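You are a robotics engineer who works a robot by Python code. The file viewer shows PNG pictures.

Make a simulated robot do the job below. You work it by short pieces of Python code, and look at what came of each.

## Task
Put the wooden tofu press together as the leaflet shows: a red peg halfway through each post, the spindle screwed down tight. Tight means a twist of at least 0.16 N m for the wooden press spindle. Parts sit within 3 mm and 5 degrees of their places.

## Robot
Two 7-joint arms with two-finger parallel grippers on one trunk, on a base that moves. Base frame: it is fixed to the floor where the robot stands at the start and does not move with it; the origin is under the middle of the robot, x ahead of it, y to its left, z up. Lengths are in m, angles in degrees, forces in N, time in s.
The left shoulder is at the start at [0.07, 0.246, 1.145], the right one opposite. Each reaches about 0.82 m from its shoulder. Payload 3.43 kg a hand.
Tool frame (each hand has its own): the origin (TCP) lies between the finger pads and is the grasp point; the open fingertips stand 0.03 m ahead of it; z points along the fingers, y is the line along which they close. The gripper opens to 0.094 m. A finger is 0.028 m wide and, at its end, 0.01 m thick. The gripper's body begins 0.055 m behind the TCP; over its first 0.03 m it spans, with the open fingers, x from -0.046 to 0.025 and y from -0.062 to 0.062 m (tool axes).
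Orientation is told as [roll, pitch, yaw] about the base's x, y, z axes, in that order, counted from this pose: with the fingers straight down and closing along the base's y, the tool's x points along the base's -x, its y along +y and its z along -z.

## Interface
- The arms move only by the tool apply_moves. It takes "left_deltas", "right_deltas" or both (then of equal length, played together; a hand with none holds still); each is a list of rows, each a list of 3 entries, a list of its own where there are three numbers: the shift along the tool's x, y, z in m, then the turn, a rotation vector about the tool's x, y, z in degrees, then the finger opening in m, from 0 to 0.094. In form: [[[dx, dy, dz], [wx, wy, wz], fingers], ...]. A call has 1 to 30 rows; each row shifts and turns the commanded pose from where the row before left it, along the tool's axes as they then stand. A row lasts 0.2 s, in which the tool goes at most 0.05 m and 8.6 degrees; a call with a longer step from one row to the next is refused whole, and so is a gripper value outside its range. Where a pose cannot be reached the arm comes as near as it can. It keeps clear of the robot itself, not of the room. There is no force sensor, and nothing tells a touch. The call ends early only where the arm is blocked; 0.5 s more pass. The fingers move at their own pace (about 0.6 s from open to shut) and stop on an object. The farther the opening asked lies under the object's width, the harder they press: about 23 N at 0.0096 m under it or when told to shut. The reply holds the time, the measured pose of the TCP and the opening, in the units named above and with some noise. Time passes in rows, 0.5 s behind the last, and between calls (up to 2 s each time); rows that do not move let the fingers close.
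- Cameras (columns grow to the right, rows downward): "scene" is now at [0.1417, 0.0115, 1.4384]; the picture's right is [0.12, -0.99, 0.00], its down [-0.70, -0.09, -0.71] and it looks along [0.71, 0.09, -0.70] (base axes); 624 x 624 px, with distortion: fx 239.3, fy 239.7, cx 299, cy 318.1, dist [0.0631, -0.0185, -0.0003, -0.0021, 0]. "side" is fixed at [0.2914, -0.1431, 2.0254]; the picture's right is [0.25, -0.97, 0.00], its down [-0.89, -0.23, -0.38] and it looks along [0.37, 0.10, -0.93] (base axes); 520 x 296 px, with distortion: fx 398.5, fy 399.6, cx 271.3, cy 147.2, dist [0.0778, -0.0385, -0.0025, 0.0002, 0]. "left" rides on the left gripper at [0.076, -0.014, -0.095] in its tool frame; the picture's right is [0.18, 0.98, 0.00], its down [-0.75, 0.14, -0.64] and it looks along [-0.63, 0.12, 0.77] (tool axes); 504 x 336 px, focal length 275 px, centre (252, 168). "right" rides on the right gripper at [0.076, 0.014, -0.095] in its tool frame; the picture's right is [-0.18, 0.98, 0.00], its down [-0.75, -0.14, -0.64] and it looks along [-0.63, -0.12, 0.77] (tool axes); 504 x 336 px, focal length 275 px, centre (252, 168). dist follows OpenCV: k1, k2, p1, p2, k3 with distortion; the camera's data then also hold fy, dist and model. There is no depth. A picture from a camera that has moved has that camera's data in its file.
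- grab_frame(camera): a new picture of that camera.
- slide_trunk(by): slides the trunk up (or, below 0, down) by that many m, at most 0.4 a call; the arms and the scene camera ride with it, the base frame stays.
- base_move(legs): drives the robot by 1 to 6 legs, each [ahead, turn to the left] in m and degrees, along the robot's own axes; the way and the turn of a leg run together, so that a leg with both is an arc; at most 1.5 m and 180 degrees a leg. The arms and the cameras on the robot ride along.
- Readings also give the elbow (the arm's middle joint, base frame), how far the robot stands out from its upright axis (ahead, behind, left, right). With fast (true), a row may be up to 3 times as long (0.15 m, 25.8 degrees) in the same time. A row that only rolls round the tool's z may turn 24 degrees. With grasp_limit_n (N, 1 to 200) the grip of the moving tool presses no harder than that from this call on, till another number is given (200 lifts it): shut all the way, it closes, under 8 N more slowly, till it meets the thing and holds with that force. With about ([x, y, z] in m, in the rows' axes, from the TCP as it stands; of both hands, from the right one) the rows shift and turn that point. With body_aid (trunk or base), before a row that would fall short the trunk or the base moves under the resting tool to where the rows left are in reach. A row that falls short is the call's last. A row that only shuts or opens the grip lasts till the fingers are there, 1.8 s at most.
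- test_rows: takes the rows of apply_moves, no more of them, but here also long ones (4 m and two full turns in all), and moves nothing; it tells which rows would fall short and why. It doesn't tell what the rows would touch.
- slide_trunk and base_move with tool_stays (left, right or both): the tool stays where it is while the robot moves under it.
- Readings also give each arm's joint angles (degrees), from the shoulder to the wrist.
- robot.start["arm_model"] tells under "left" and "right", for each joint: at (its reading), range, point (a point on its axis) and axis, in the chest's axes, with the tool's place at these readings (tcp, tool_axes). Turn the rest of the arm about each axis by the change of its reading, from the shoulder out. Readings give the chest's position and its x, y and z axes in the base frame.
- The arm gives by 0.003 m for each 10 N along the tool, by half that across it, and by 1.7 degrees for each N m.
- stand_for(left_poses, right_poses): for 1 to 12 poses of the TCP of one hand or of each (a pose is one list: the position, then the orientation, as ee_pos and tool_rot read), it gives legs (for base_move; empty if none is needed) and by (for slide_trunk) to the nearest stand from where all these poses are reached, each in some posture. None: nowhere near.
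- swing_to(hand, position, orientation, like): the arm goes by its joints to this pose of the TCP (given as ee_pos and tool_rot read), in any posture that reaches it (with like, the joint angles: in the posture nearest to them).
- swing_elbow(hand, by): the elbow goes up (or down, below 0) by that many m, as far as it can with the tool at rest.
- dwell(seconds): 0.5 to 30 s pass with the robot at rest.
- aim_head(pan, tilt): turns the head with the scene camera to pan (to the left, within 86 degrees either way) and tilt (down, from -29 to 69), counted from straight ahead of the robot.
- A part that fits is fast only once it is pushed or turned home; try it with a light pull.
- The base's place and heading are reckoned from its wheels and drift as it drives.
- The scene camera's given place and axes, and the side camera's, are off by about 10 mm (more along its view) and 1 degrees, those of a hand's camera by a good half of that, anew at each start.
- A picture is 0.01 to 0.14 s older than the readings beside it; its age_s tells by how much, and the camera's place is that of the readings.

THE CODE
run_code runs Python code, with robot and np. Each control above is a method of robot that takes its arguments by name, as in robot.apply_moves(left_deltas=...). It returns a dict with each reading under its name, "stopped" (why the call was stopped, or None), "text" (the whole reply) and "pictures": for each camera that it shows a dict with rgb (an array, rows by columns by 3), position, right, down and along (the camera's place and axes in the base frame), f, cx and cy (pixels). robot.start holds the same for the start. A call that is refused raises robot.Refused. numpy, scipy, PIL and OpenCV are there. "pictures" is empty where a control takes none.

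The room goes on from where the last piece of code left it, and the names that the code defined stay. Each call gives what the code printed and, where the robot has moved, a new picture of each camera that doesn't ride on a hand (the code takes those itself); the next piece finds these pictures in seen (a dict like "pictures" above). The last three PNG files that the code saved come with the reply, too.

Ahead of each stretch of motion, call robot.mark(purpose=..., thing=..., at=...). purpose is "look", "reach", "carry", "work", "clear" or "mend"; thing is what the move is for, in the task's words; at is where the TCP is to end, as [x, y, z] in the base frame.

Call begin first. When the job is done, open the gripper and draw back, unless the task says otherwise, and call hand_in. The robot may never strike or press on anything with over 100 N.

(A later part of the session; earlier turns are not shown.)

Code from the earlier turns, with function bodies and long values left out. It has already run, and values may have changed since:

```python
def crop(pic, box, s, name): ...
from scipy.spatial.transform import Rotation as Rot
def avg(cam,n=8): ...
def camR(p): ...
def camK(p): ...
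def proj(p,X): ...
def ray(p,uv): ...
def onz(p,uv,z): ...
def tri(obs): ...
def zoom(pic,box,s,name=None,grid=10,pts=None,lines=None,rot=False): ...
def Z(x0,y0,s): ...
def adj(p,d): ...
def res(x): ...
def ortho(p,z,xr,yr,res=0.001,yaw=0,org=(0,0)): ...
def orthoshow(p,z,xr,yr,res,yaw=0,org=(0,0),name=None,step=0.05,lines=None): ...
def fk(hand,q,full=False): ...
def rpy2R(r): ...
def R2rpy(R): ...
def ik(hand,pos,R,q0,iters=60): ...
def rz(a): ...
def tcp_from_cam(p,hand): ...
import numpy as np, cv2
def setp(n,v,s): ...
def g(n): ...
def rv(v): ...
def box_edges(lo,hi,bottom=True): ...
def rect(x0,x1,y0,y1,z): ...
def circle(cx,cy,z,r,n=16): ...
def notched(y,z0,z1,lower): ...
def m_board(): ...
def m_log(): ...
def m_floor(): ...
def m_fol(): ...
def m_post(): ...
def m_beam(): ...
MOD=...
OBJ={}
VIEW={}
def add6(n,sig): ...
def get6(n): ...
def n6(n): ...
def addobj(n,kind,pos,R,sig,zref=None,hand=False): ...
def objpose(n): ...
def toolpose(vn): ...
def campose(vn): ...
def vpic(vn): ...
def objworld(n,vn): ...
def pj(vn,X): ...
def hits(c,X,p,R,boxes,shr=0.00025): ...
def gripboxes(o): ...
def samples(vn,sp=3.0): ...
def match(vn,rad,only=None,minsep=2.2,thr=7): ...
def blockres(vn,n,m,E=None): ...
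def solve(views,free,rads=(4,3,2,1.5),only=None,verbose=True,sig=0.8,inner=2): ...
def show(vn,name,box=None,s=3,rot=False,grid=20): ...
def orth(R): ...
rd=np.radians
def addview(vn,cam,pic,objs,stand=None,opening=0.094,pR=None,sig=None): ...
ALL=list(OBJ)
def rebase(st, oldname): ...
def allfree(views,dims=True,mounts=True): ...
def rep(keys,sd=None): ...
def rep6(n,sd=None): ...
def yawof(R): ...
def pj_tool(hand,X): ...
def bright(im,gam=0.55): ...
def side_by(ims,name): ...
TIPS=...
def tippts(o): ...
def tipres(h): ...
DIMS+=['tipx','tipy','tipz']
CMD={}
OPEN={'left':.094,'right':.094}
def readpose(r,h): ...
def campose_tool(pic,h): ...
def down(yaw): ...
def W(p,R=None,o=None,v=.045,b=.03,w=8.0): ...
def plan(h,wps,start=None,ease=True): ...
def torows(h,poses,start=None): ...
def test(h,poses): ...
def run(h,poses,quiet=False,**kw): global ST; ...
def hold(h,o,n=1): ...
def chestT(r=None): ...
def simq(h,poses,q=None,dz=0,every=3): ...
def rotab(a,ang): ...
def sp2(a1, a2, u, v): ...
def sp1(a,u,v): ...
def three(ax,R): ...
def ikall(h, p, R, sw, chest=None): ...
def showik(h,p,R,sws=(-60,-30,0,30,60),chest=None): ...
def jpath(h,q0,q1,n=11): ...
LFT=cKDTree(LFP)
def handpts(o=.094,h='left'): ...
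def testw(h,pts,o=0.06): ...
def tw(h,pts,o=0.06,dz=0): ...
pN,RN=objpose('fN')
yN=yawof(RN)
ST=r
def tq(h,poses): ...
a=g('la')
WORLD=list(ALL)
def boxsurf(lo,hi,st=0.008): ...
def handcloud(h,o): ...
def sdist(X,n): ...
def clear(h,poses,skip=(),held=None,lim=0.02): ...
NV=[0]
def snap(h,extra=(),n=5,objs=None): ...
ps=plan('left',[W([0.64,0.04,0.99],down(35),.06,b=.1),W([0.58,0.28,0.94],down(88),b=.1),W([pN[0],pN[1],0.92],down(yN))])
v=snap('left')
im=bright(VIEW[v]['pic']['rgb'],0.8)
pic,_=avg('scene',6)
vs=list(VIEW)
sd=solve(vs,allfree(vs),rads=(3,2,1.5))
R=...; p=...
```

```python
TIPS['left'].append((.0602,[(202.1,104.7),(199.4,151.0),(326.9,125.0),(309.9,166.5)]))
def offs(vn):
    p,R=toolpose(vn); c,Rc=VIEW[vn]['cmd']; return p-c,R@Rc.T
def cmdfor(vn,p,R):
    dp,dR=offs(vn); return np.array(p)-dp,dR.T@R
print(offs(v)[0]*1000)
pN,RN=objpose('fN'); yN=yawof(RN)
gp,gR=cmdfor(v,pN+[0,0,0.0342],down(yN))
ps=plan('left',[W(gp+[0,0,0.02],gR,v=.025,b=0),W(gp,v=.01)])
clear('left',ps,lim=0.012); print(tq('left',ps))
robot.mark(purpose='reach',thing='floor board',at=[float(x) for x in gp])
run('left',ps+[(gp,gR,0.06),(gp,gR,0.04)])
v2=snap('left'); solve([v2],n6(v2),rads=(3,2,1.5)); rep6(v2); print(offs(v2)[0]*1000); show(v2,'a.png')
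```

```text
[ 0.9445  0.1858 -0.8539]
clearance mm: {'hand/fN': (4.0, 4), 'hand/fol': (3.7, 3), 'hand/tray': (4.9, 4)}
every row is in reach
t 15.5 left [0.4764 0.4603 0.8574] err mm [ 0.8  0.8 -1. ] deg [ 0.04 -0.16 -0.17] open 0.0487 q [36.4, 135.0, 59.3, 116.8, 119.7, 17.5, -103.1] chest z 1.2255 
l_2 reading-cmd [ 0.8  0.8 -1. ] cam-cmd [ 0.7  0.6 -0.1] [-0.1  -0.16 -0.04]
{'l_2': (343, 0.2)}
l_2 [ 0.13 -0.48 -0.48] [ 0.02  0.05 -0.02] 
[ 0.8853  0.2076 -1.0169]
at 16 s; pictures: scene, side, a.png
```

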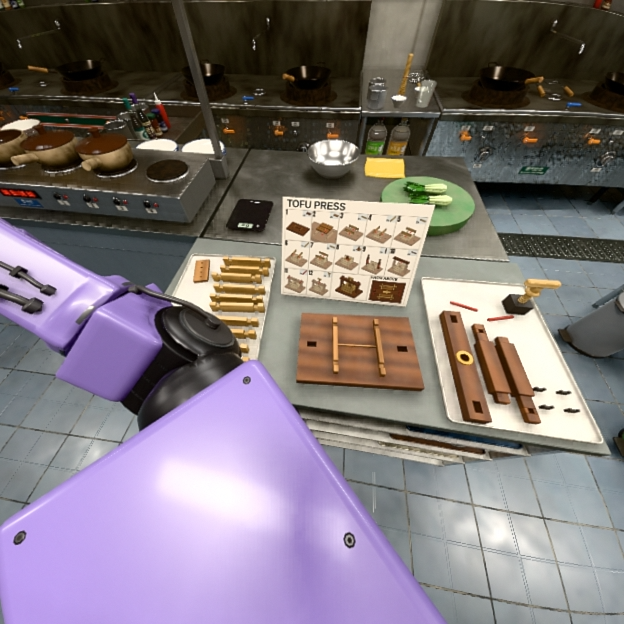

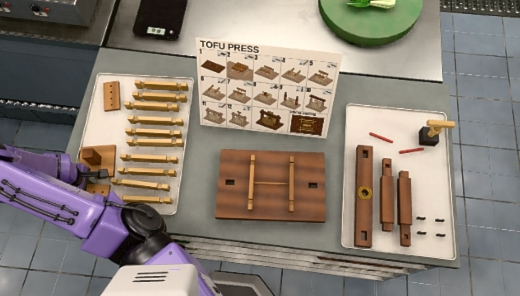

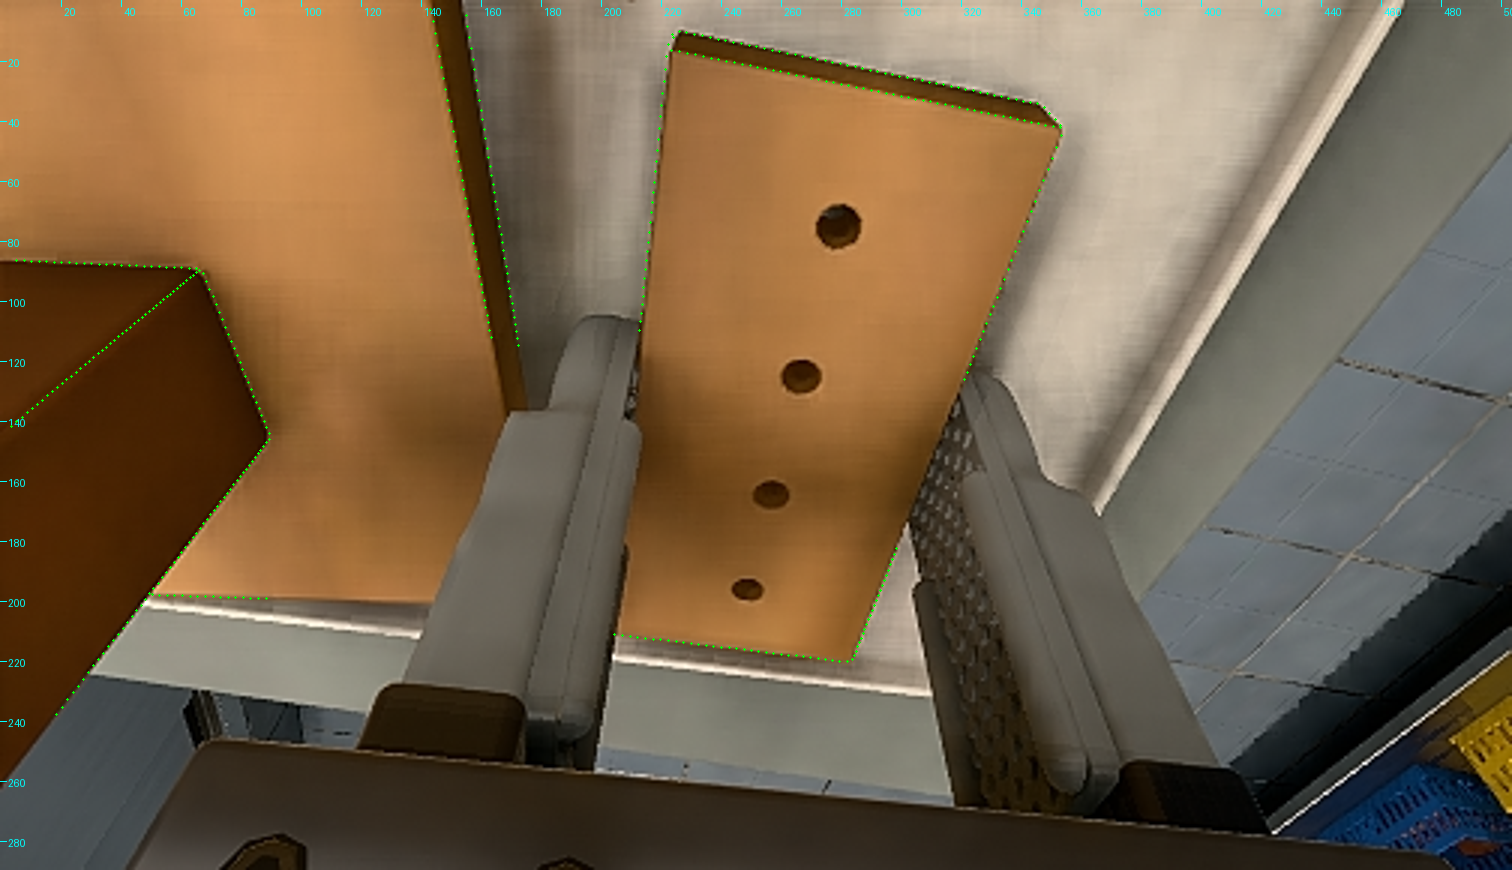

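```python
def take(n,vn,sig=None):
    p,R=objpose(n); tp,tR=toolpose(vn); hn=n+'_h'
    addobj(hn,OBJ[n]['kind'],tR.T@(p-tp),tR.T@R,sig or [.001,.0005,.001,rd(.5),rd(1),rd(.5)],hand=True); WORLD.remove(n)
    print(hn,(OBJ[hn]['pos']*1000).round(1)); return hn
def B(x,y,z,yaw=0):
    p,R=objpose('board'); return p+R@np.array([x,y,z]),R@rz(yaw)
def toolfor(hn,p,R):
    hp,hR=objpose(hn); tR=R@hR.T; return p-tR@hp,tR
hn=take('fN',v2)
tp,tR=toolfor(hn,*B(0.0283,0,0.030,90)); print(tp,R2rpy(tR))
tp,tR=cmdfor(v2,tp,down(yawof(objpose('board')[1])+90))
c0=CMD['left'][0]
ps=plan('left',[W(c0+[0,0,0.056],v=.025,b=.02),W([0.53,0.33,0.918],b=.08),W([0.64,0.14,0.92],b=.1),W(tp,tR)])
clear('left',ps,held=hn); print(tq('left',ps))
```

```text
fN_h [ 0.1  0.1 34. ]
[ 0.6706 -0.0592  0.9127] [ -0.2216  -0.1003 103.4297]
clearance mm: {'hand/fol': (13.6, 0), 'hand/tray': (11.0, 0), 'load/log1': (9.0, 0), 'load/fol': (14.5, 0), 'load/tray': (6.9, 0), 'load/log0': (17.9, 2), 'load/board': (13.2, 15), 'hand/board': (18.7, 14)}
every row is in reach
at 16 s; pictures: scene, side
```

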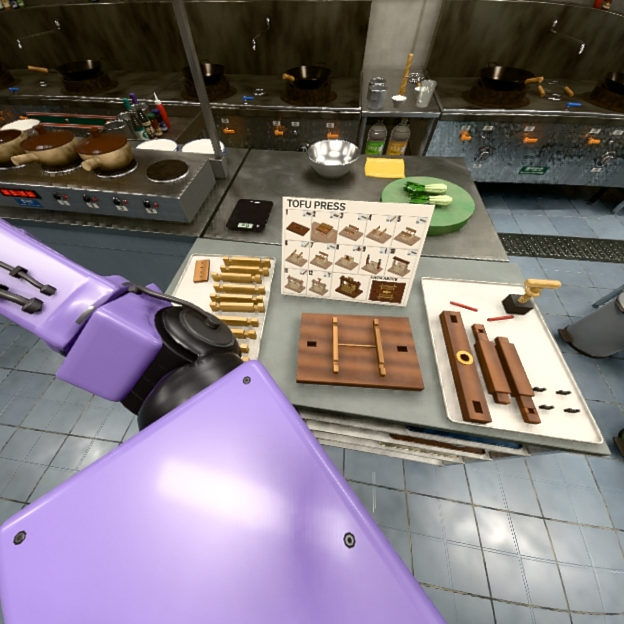

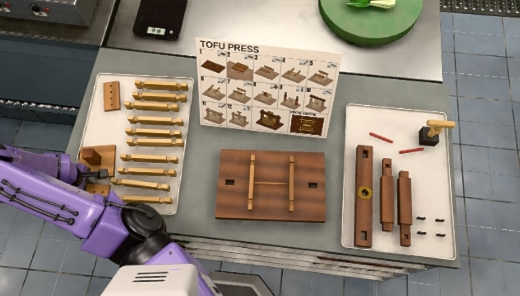

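```python
ps=plan('left',[W(c0+[0,0,0.062],v=.022,b=.012),W([0.485,0.44,0.924],v=.02,b=.01),W([0.535,0.33,0.926],b=.08),W([0.64,0.14,0.928],b=.1),W(tp,tR)])
clear('left',ps,held=hn); t_=tq('left',ps); print(t_)
assert t_.startswith('every')
robot.mark(purpose='carry',thing='floor board',at=[float(x) for x in tp])
run('left',ps); v3=snap('left',[hn]); solve([v3],n6(v3)+n6(hn),rads=(5,3,2,1.5)); rep6(v3); rep6(hn); print(offs(v3)[0]*1000); show(v3,'a.png')
```

```text
clearance mm: {'hand/fol': (13.6, 0), 'hand/tray': (10.3, 0), 'load/log1': (9.0, 0), 'load/fol': (14.5, 0), 'load/tray': (6.3, 0), 'load/board': (13.2, 16)}
every row is in reach
t 19.8 left [ 0.6701 -0.0585  0.9109] err mm [ 0.4  0.9 -2.9] deg [0.05 0.24 0.03] open 0.0487 q [42.6, 60.4, 123.3, 114.0, 31.5, 109.7, -29.7] chest z 1.2241 
l_3 reading-cmd [ 0.4  0.9 -2.9] cam-cmd [-1.   0.7 -1.1] [-0.    0.37  0.12]
{'l_3': (499, 0.19)}
l_3 [ 0.44 -0.19  0.72] [-0.01  0.01  0.01] 
fN_h [-0.18  0.1   0.44] [ 0.19 -0.35  0.18] 
[ 0.1561  0.5826 -1.2581]
at 20 s; pictures: scene, side, a.png
```

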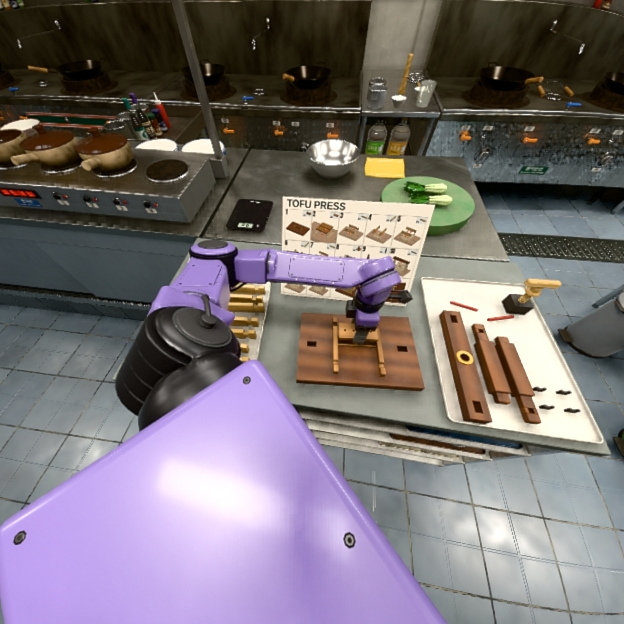

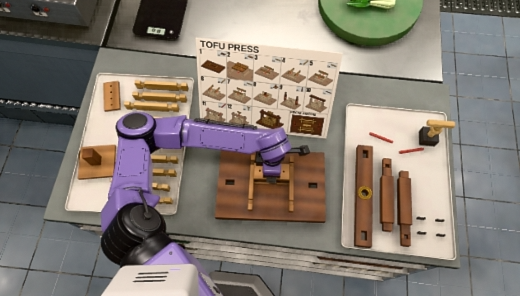

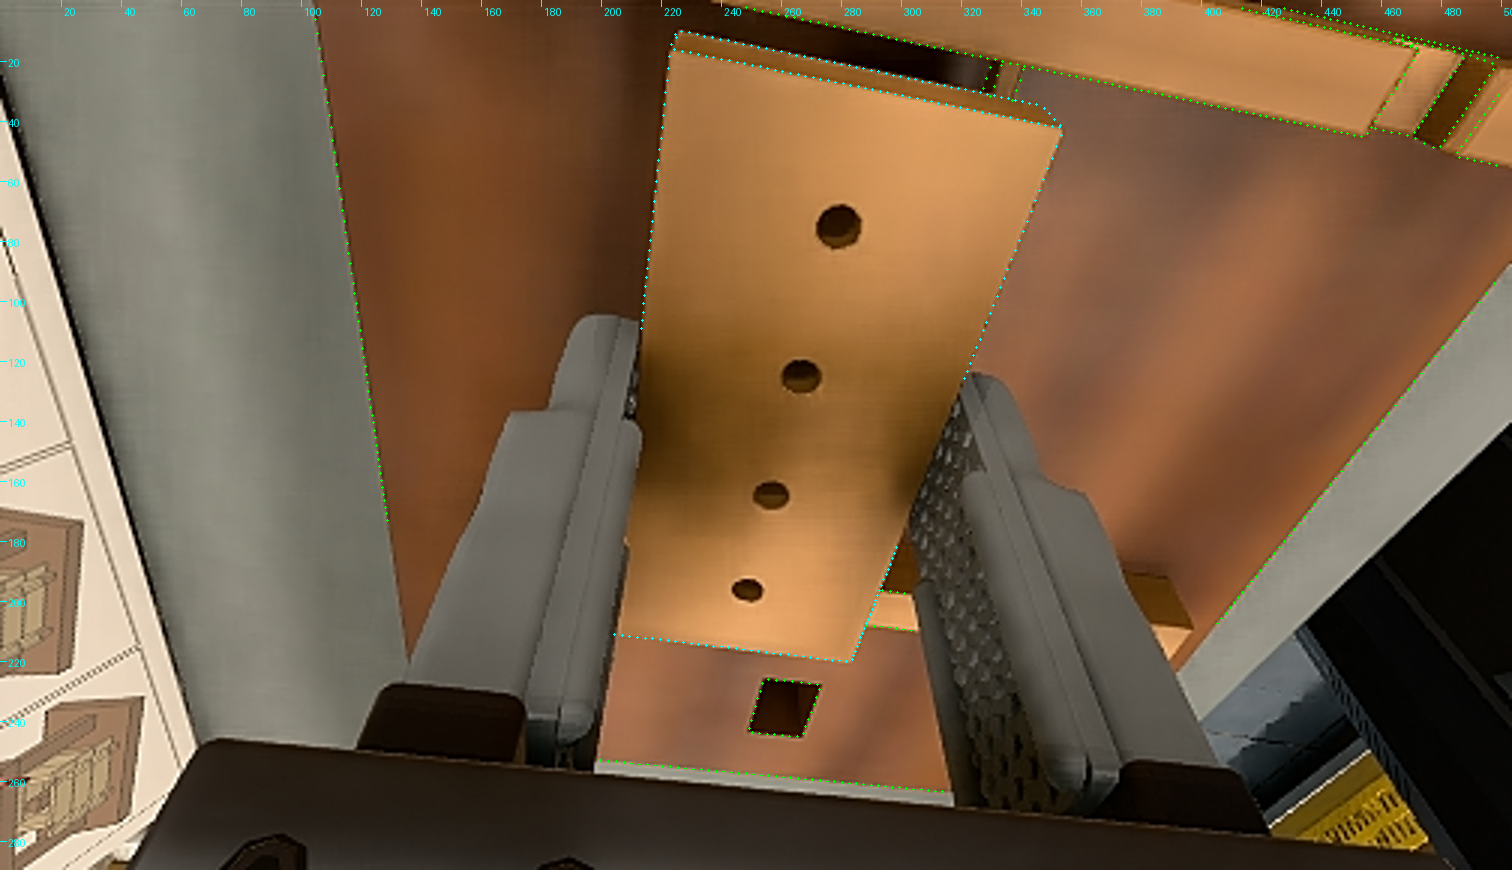

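```python
print(ST['left_elbow'])
VIEW[v2]['skip']=[]
vs=list(VIEW); sd=solve(vs,allfree(vs),rads=(2,1.5))
rep(DIMS,sd)
for n in ['Mleft',v,v2,v3,hn]: rep6(n,sd)
for x in [v,v2,v3]: print(x,offs(x)[0]*1000)
def inboard(n,vn=None):
    p,R=objworld(n,vn) if vn else objpose(n); bp,bR=objpose('board'); 
    return (bR.T@(p-bp)*1000).round(1),Rot.from_matrix(bR.T@R).as_euler('xyz',degrees=True).round(2)
print(objpose('board')[0],yawof(objpose('board')[1]),inboard(hn,v3))
zoom(VIEW[v3]['pic'],(290,0,504,70),7,'a.png'); show('left1','b.png',box=(210,40,310,115),s=14,grid=10)
```

```text
[0.5967, 0.2691, 1.1155]
{'scene0': (787, 0.13), 'side0': (855, 0.11), 'left0': (928, 0.14), 'right0': (320, 0.12), 'scene1': (1226, 0.09), 'left1': (598, 0.07), 'l_1': (386, 0.17), 'scene2': (706, 0.09), 'l_2': (344, 0.14), 'l_3': (490, 0.14)}
ba 109.95±0.13; bb 165.26±0.19; bt 25.38±0.25; mv 128.11±0.16; ma 8.68±0.08; mb 13.63±0.10; s 61.18±0.08; logw 6.06±0.02; logL 86.74±0.11; sh 17.85±0.13; nt 8.01±0.11; nb 6.72±0.07; nd 9.40±0.10; nch 2.05±0.14; rw 1.84±0.09; rh 5.56±0.35; logH 35.55±0.12; fa 53.40±0.13; fb 24.96±0.06; ft 11.24±0.17; la 52.71±0.14; lt 12.64±0.19; lk 14.35±0.04; lh 83.82±0.24; pw 17.57±0.09; pt 14.38±0.16; pL 143.24±0.35; ptw 12.91±0.09; ptt 8.00±0.20; ptt1 8.09±0.13; pl0 23.74±0.30; pl1 61.34±0.31; phx 36.41±0.28; phr 5.95±0.15; pch 0.63±0.33; ea 157.75±0.21; eb 23.68±0.09; et 29.24±0.23; ema 8.56±0.12; emb 13.65±0.15; enh 1.00±1.00; enR 21.00±2.00; enr 9.00±2.00; ztray 823.40±0.66; tipx 13.58±0.10; tipy 0.51±0.17; tipz 29.93±0.29
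Mleft [ 1.13 -4.77  7.97] [-0.3  -0.3   0.37] [0.31 0.16 0.51 0.04 0.04 0.06]
l_1 [-0.02  0.31 -0.72] [ 0.02 -0.02  0.02] [0.43 0.44 0.4  0.04 0.03 0.03]
l_2 [-0.06 -0.31 -0.4 ] [ 0.02  0.04 -0.02] [0.43 0.43 0.37 0.04 0.04 0.03]
l_3 [ 0.27 -0.02  0.52] [-0.01 -0.   -0.01] [0.47 0.43 0.38 0.03 0.04 0.03]
fN_h [0.06 0.01 0.31] [ 0.06 -0.22  0.12] [0.33 0.13 0.56 0.31 0.14 0.09]
l_1 [ 0.7924  0.3895 -0.7476]
l_2 [ 0.694   0.376  -0.9452]
l_3 [-0.0104  0.7451 -1.4601]
[ 0.6431 -0.0656  0.8487] 13.409099646110464 (array([27.2,  0.6, 29.3]), array([ 0.61, -0.29, 90.04]))
at 20 s; pictures: a.png, b.png
```

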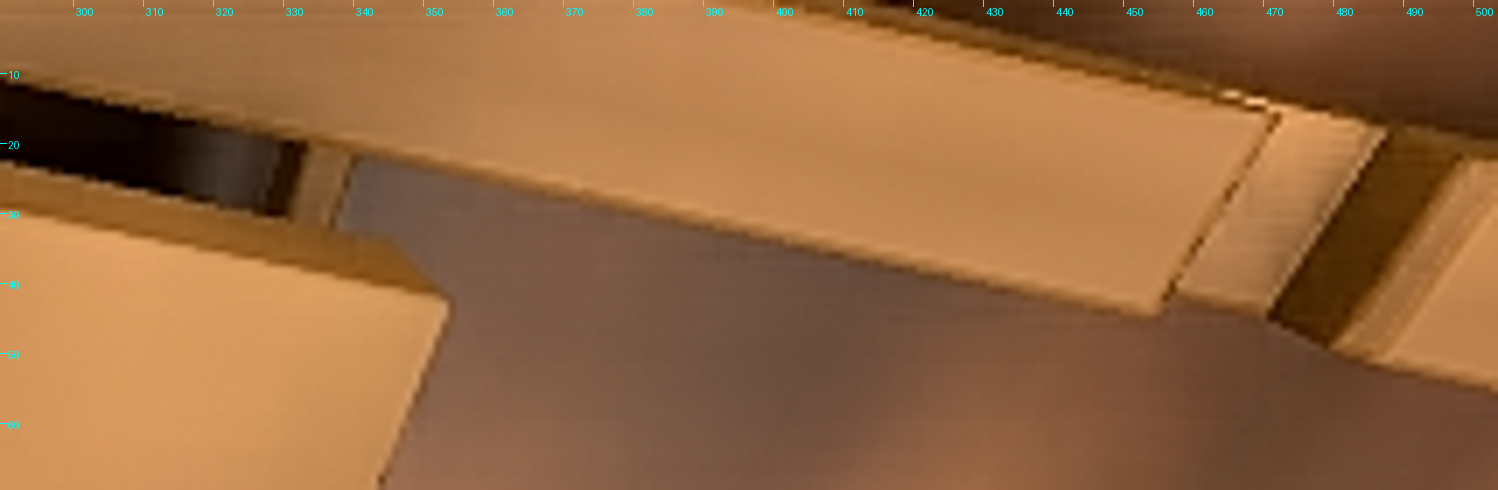

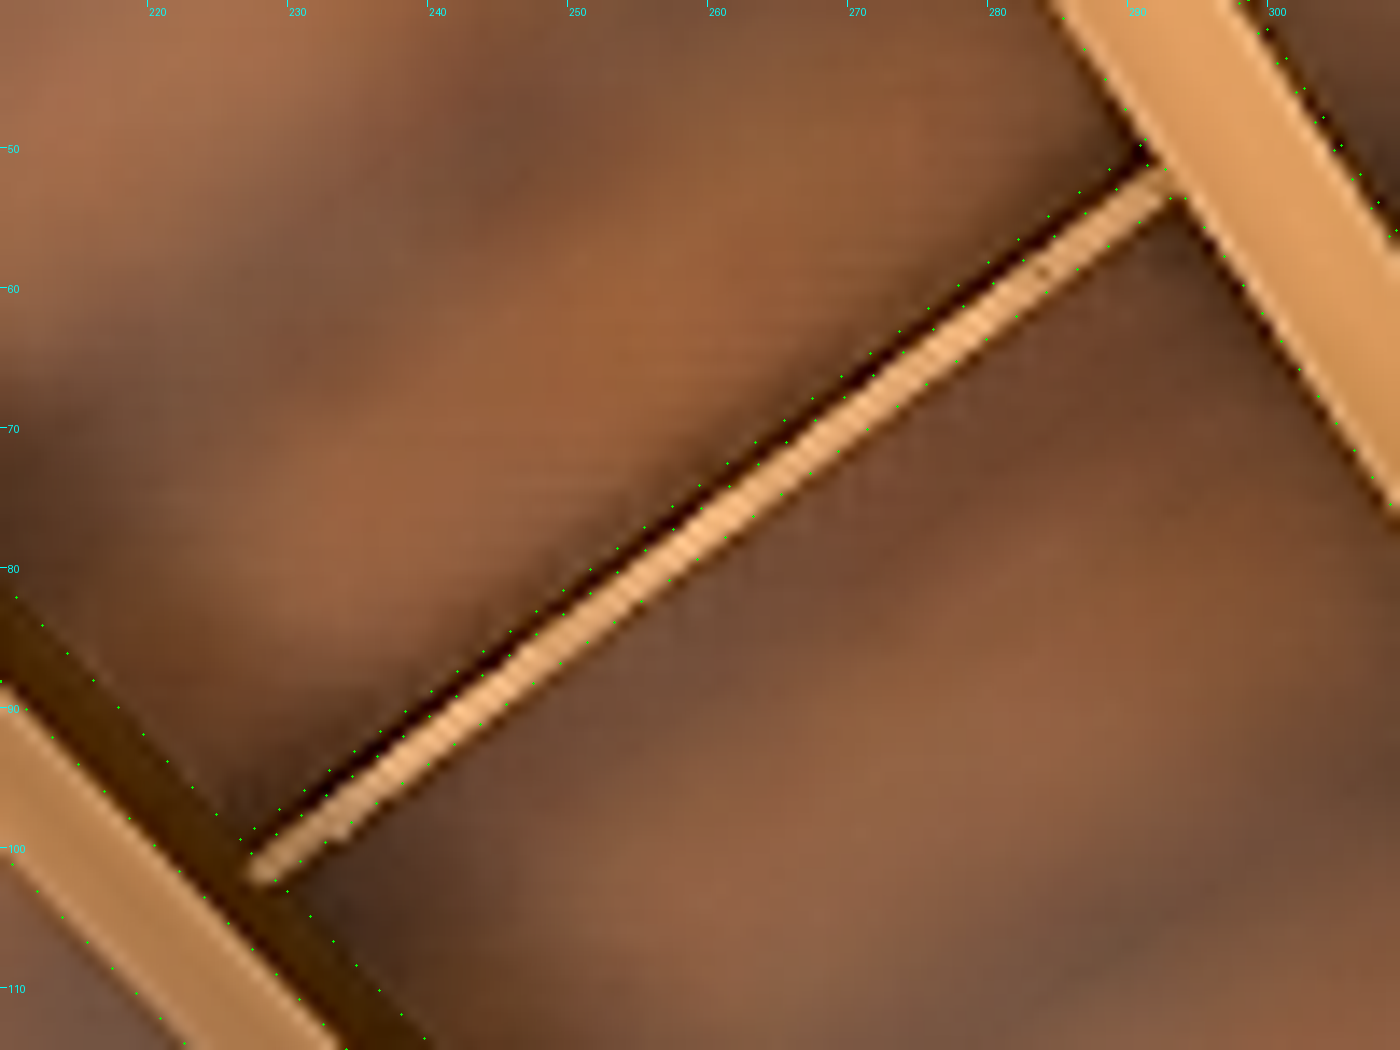

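```python
def put(hn,name,p,R,sig=None):
    addobj(name,OBJ[hn]['kind'],p,R,sig or [.002,.002,.001,rd(.7),rd(.7),rd(1.5)]); WORLD.append(name)
tp,tR=cmdfor(v3,*toolfor(hn,*B(0.0282,0,0.0023,90)))
ps=plan('left',[W(tp+[0,0,0.02],tR,v=.008,b=0),W(tp,v=.006)])
clear('left',ps,held=hn,lim=.006)
robot.mark(purpose='carry',thing='floor board',at=[float(x) for x in tp])
run('left',ps+[(tp,tR,0.04),(tp,tR,0.058)])
put(hn,'floor1',*B(0.0282,0,0,90))
v4=snap('left'); solve([v4],n6(v4)+n6('floor1'),rads=(4,3,2,1.5)); print(inboard('floor1'),offs(v4)[0]*1000); show(v4,'a.png')
pF,RF=objpose('fF'); yF=yawof(RF)+180
c0=CMD['left'][0]
ps=plan('left',[W(c0+[0,0,0.045],o=.06,v=.025,b=.02),W([0.66,0.15,0.935],down(108),b=.1),W([0.70,0.33,0.935],down(135),b=.1),W([pF[0],pF[1],0.92],down(yF))])
clear('left',ps,lim=.04); print(len(ps),tq('left',ps))
```

```text
clearance mm: {'load/board': (0.9, 2), 'hand/board': (2.2, 5)}
t 21.7 left [ 0.6703 -0.0599  0.8859] err mm [-0.1 -0.3 -0.9] deg [-0.01  0.02  0.07] open 0.0578 q [40.5, 59.3, 122.0, 112.1, 30.1, 105.5, -28.0] chest z 1.2241 
l_4 reading-cmd [-0.1 -0.3 -0.9] cam-cmd [0.  0.2 0.8] [0.03 0.01 0.13]
{'l_4': (511, 0.17)}
(array([29.3, -0.6, -0. ]), array([ 0.  , -0.09, 90.32])) [ 0.3984 -0.5825 -0.2702]
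clearance mm: {'hand/board': (8.2, 0), 'hand/floor1': (5.0, 0), 'hand/tray': (39.0, 0), 'hand/log6': (37.3, 16), 'hand/log7': (33.1, 19), 'hand/log8': (34.7, 18)}
21 every row is in reach
at 22 s; pictures: scene, side, a.png
```

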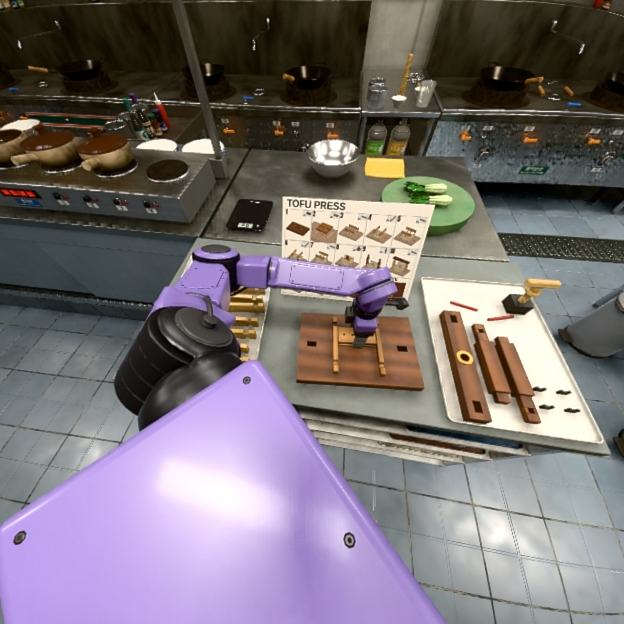

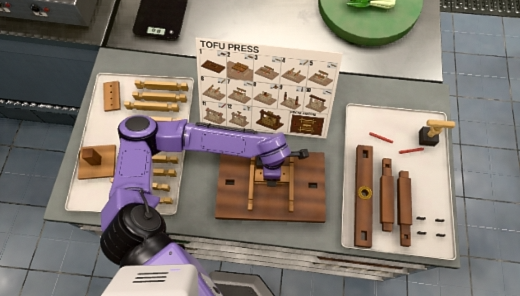

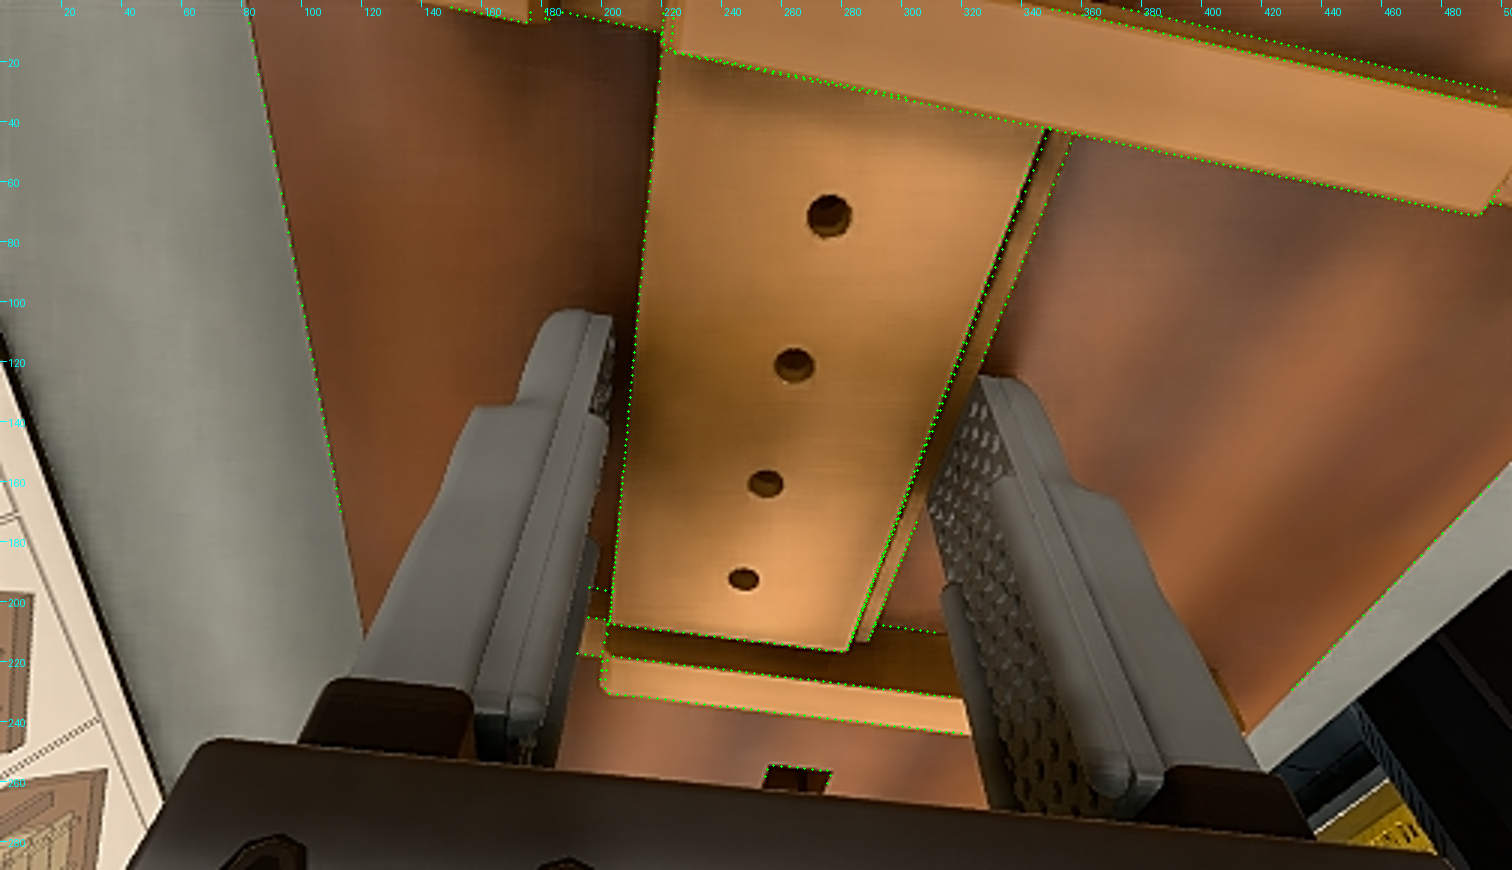

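```python
robot.mark(purpose='reach',thing='floor board',at=[float(pF[0]),float(pF[1]),0.92])
run('left',ps); print(ST['left_elbow']); v5=snap('left'); solve([v5],n6(v5),rads=(5,3,2,1.5)); print(offs(v5)[0]*1000); show(v5,'a.png')
vs=list(VIEW); sd=solve(vs,allfree(vs),rads=(2,1.5),verbose=False)
for n in ['Mleft',v5]: rep6(n,sd)
for x in [v,v2,v3,v4,v5]: print(x,offs(x)[0]*1000)
for n in ['board','fF']: p,R=objpose(n); print(n,p,round(yawof(R),2))
print(inboard('floor1'))
```

```text
t 26.6 left [0.8017 0.5359 0.9206] err mm [0.3 0.  0.6] deg [ 0.28  0.35 -0.19] open 0.0597 q [49.1, 95.7, 90.5, 42.8, 101.4, 79.5, -22.4] chest z 1.2251 
[0.5274, 0.3815, 1.2232]
l_5 reading-cmd [0.3 0.  0.6] cam-cmd [0.5 1.3 1.3] [-0.07  0.17 -0.06]
{'l_5': (705, 0.25)}
[0.8151 1.5813 0.1484]
Mleft [ 1.09 -4.81  7.93] [-0.33 -0.27  0.4 ] [0.27 0.14 0.45 0.03 0.03 0.05]
l_5 [-0.1   0.22 -0.66] [ 0.01 -0.   -0.01] [0.45 0.5  0.31 0.03 0.03 0.03]
l_1 [ 0.6975  0.3401 -0.9047]
l_2 [ 0.5745  0.2674 -0.8208]
l_3 [-0.0926  0.9083 -1.2886]
l_4 [ 0.2788 -0.4382 -0.0499]
l_5 [0.327  0.8573 0.3063]
board [ 0.6429 -0.0656  0.849 ] 13.39
fF [0.8012 0.5353 0.8238] 25.28
(array([29.4, -0.6, -0. ]), array([-0.02, -0.35, 90.33]))
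at 27 s; pictures: scene, side, a.png
```

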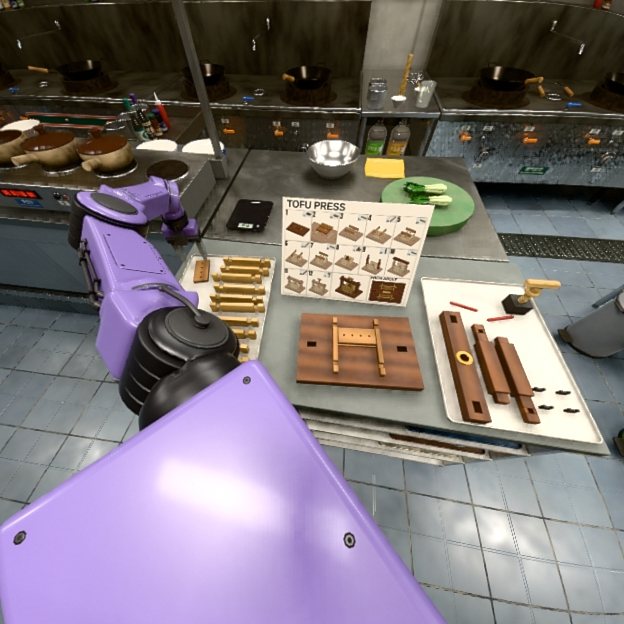

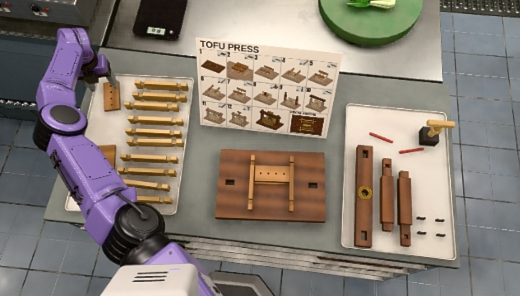

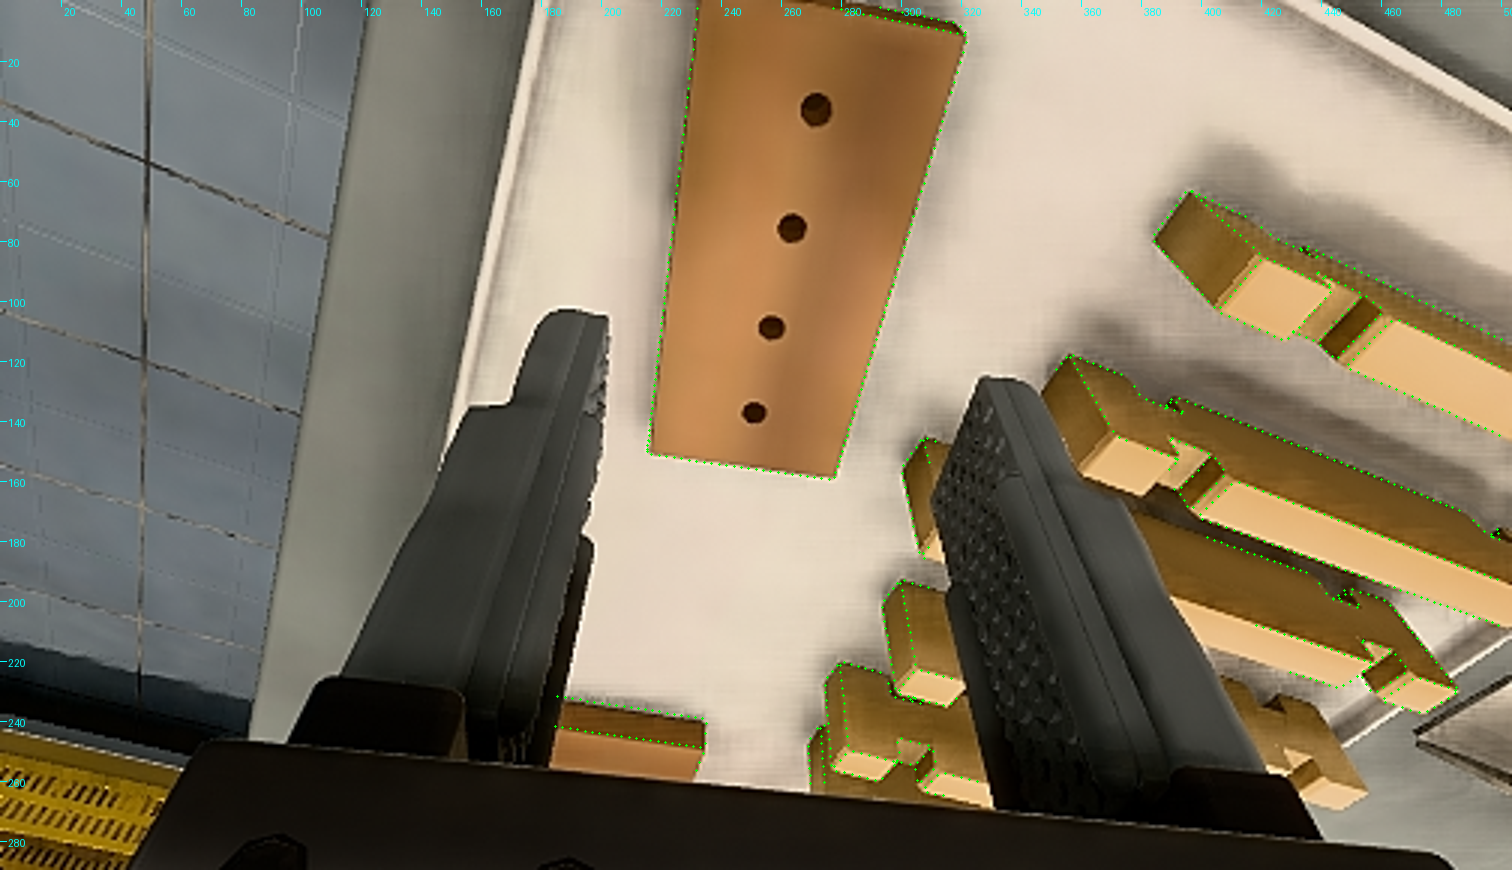

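```python
pF,RF=objpose('fF'); yF=yawof(RF)+180
OFF=np.array([0.00035,0.0004,-0.0002])
gp,gR=pF+[0,0,0.0352]-OFF,down(yF)
ps=plan('left',[W(gp+[0,0,0.02],gR,v=.025,b=0),W(gp,v=.01)])
clear('left',ps,lim=0.012); t_=tq('left',ps); print(t_); assert t_.startswith('every')
robot.mark(purpose='reach',thing='floor board',at=[float(x) for x in gp])
run('left',ps+[(gp,gR,0.06),(gp,gR,0.04)])
v6=snap('left'); VIEW[v6]['skip']=['fF']; solve([v6],n6(v6),rads=(3,2,1.5)); print(offs(v6)[0]*1000)
hn=take('fF',v6); VIEW[v6]['objs']=WORLD+[hn]; solve([v6],n6(hn),rads=(3,2,1.5)); rep6(hn); show(v6,'a.png')
print(objpose(hn)[0]*1000)
# carry: board frame yaw 270 for the part, since the hand is turned end for end
pb,Rb=B(-0.0282,0,0.031,-90); tp,tR=toolfor(hn,pb,Rb); print(R2rpy(tR))
tp=tp-OFF; tR=down(yawof(objpose('board')[1])+90)
c0=CMD['left'][0]
ps=plan('left',[W(c0+[0,0,0.06],v=.022,b=.012),W([0.79,0.515,0.922],down(yF-6),v=.02,b=.01),W([0.70,0.33,0.932],down(135),b=.1),W([0.64,0.15,0.93],down(106),b=.1),W(tp,tR)])
clear('left',ps,held=hn,lim=.03); print(len(ps),tq('left',ps))
```

```text
clearance mm: {'hand/fF': (4.9, 3), 'hand/tray': (5.4, 4)}
every row is in reach
t 28.6 left [0.8021 0.5358 0.8593] err mm [1.3 0.9 0.1] deg [0.   0.22 0.12] open 0.0489 q [44.6, 85.4, 81.4, 31.2, 117.8, 73.4, -26.3] chest z 1.2251 
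l_6 reading-cmd [1.3 0.9 0.1] cam-cmd [1.  0.8 0.9] [-0.02  0.21  0.14]
{'l_6': (199, 0.24)}
[ 0.8529  0.7749 -0.3813]
fF_h [-0.5  0.2 35. ]
{'l_6': (374, 0.2)}
fF_h [-0.01 -0.13  0.46] [ 0.15 -0.16  0.02] 
[-0.5158  0.0405 35.477 ]
[  0.0684  -0.0211 103.5373]
clearance mm: {'hand/tray': (10.9, 0), 'load/log7': (20.5, 0), 'load/tray': (5.4, 0), 'load/log8': (29.4, 5), 'load/log6': (29.7, 5), 'load/board': (13.3, 21), 'load/floor1': (20.8, 21), 'hand/board': (21.5, 20), 'hand/floor1': (25.5, 21)}
22 every row is in reach
at 29 s; pictures: scene, side, a.png
```

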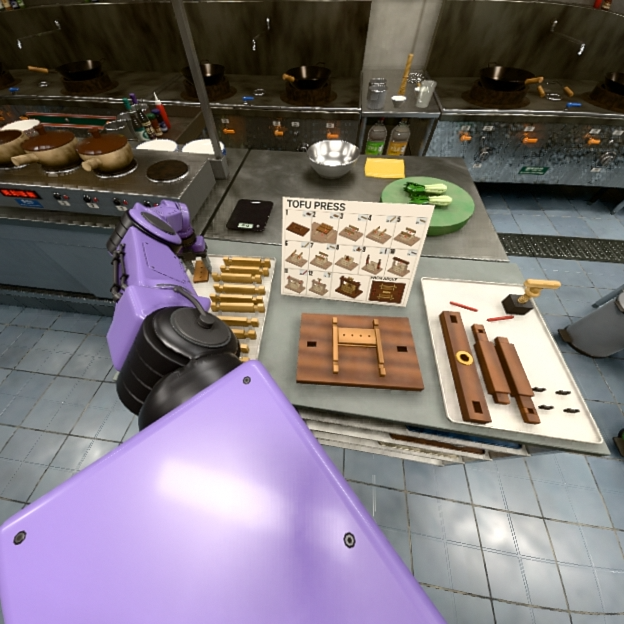

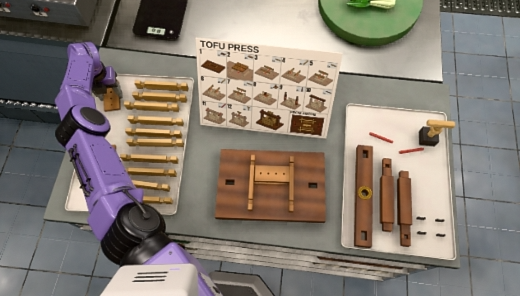

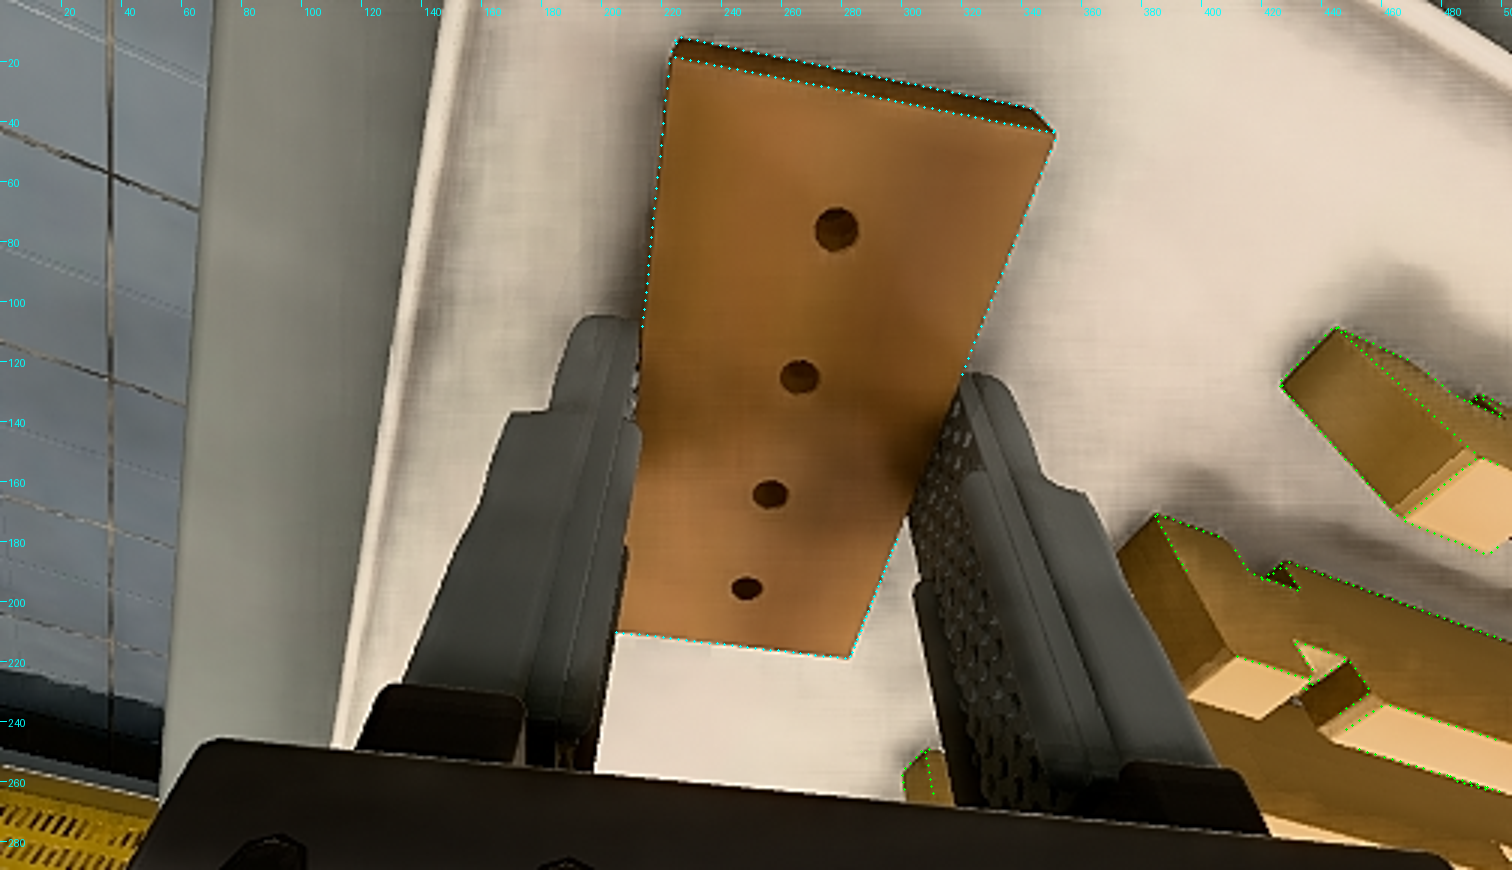

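```python
def floor2pose(dz,tilt=7):
    p,R=B(-0.0532,0,dz); Q=R@rv([0,rd(-tilt),0]); return p+Q@[0.025,0,0],Q@rz(-90)
tp,tR=toolfor(hn,*floor2pose(0.028)); tp=tp-OFF; print(tp,R2rpy(tR))
ps=plan('left',[W(c0+[0,0,0.06],v=.022,b=.012),W([0.79,0.515,0.922],down(yF-6),v=.02,b=.01),W([0.70,0.33,0.932],down(135),b=.1),W([0.64,0.15,0.93],down(106),b=.1),W(tp,tR)])
clear('left',ps,held=hn,lim=.02); t_=tq('left',ps); print(t_); assert t_.startswith('every')
robot.mark(purpose='carry',thing='floor board',at=[float(x) for x in tp])
run('left',ps); print(ST['left_elbow']); v7=snap('left',[hn]); solve([v7],n6(v7)+n6(hn),rads=(4,3,2,1.5)); rep6(hn); print(offs(v7)[0]*1000,inboard(hn,v7)); show(v7,'a.png')
```

```text
[ 0.611  -0.0741  0.9154] [ -6.9316  -0.0033 103.5388]
clearance mm: {'hand/tray': (10.9, 0), 'load/tray': (5.4, 0), 'load/board': (10.4, 21), 'hand/board': (18.6, 20)}
every row is in reach
t 33.7 left [ 0.6127 -0.0727  0.914 ] err mm [ 1.7  1.4 -1.4] deg [-0.3  -0.04 -0.04] open 0.0489 q [47.4, 58.8, 112.9, 125.0, 21.1, 112.6, -16.4] chest z 1.2259 
[0.6044, 0.2582, 1.1161]
l_7 reading-cmd [ 1.7  1.4 -1.4] cam-cmd [0.8 1.8 0.4] [-0.12 -0.03 -0.01]
{'l_7': (590, 0.16)}
fF_h [-0.14 -0.3   0.72] [ 0.16 -0.33  0.13] 
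[ 1.2298  0.4401 -0.8517] (array([-27.3,  -0.1,  30.2]), array([  7.08,   0.05, -90.07]))
at 34 s; pictures: scene, side, a.png
```

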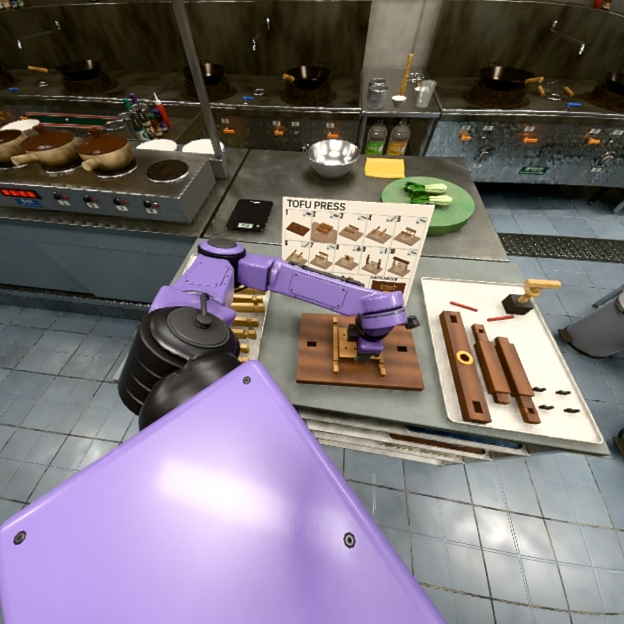

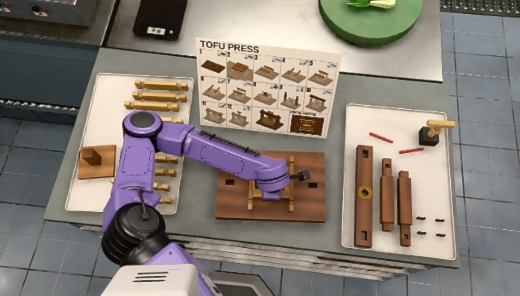

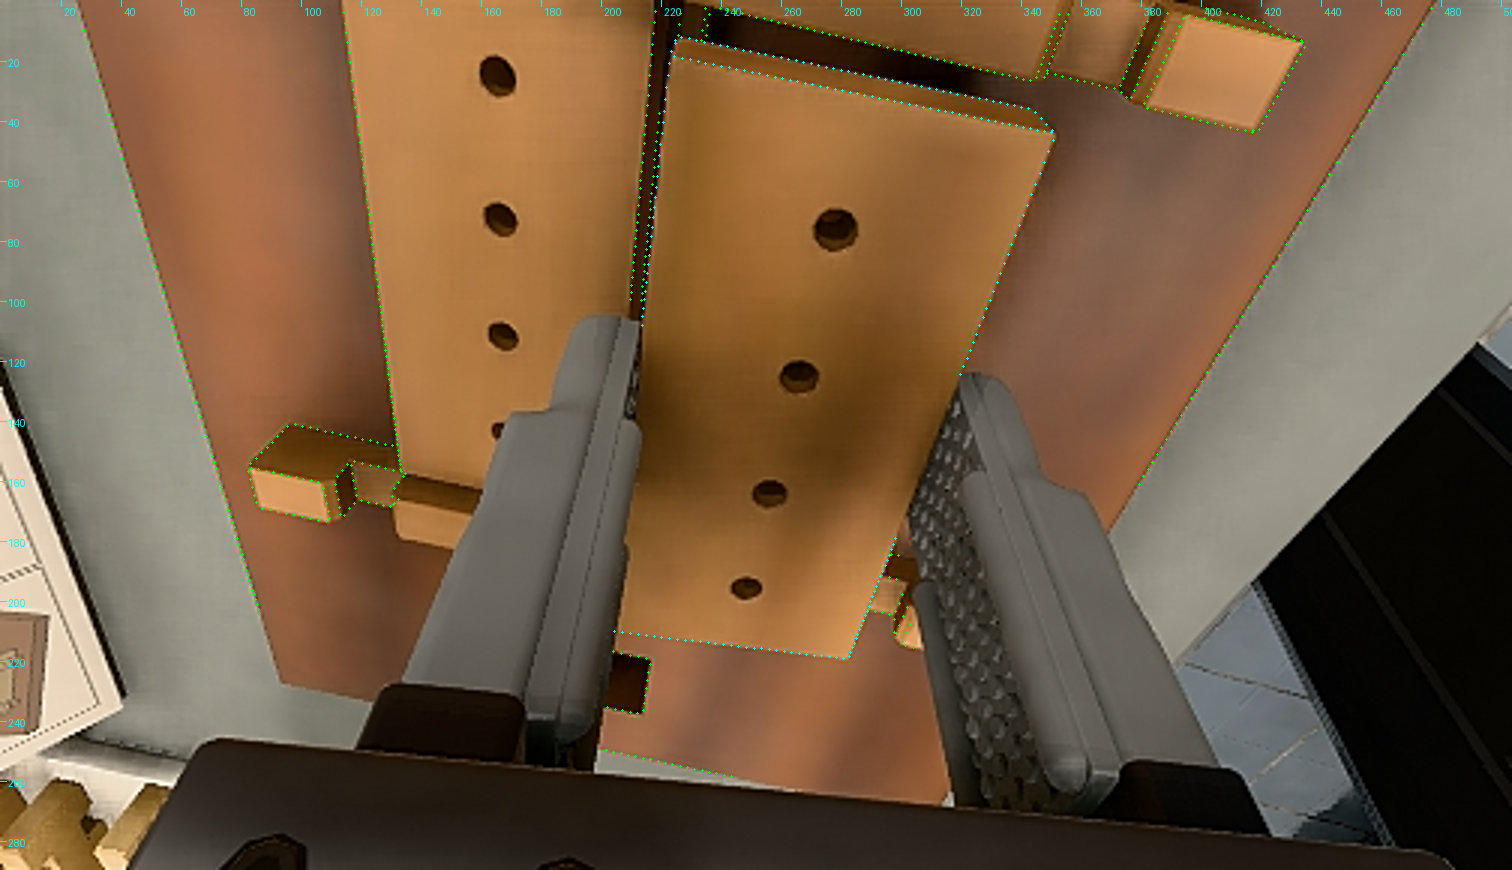

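```python
tp,tR=toolfor(hn,*floor2pose(0.0003)); tp=tp-(offs(v7)[0]*.5+OFF*.5); tR=offs(v7)[1].T@tR
ps=plan('left',[W(tp+[0,0,0.018],tR,v=.008,b=0),W(tp,v=.006)])
clear('left',ps,held=hn,lim=.006)
robot.mark(purpose='carry',thing='floor board',at=[float(x) for x in tp])
run('left',ps+[(tp,tR,0.04),(tp,tR,0.058)])
put(hn,'floor2',*B(-0.0282,0,0,90))
v8=snap('left'); solve([v8],n6(v8)+n6('floor2'),rads=(4,3,2,1.5)); print(inboard('floor2'),offs(v8)[0]*1000); show(v8,'a.png')
```

```text
clearance mm: {'load/board': (0.7, 5), 'hand/floor1': (5.2, 5), 'hand/board': (6.0, 5)}
t 35.5 left [ 0.6114 -0.0734  0.8873] err mm [ 1.   0.7 -1. ] deg [-0.16  0.01 -0.01] open 0.0578 q [45.0, 57.8, 111.2, 122.8, 19.8, 108.7, -14.6] chest z 1.2259 
l_8 reading-cmd [ 1.   0.7 -1. ] cam-cmd [ 0.   1.3 -0.7] [-0.02 -0.07 -0.12]
{'l_8': (674, 0.15)}
(array([-29. ,  -0.1,   1. ]), array([ 0.04,  0.19, 90.22])) [ 0.4307  0.0626 -0.4048]
at 36 s; pictures: scene, side, a.png
```

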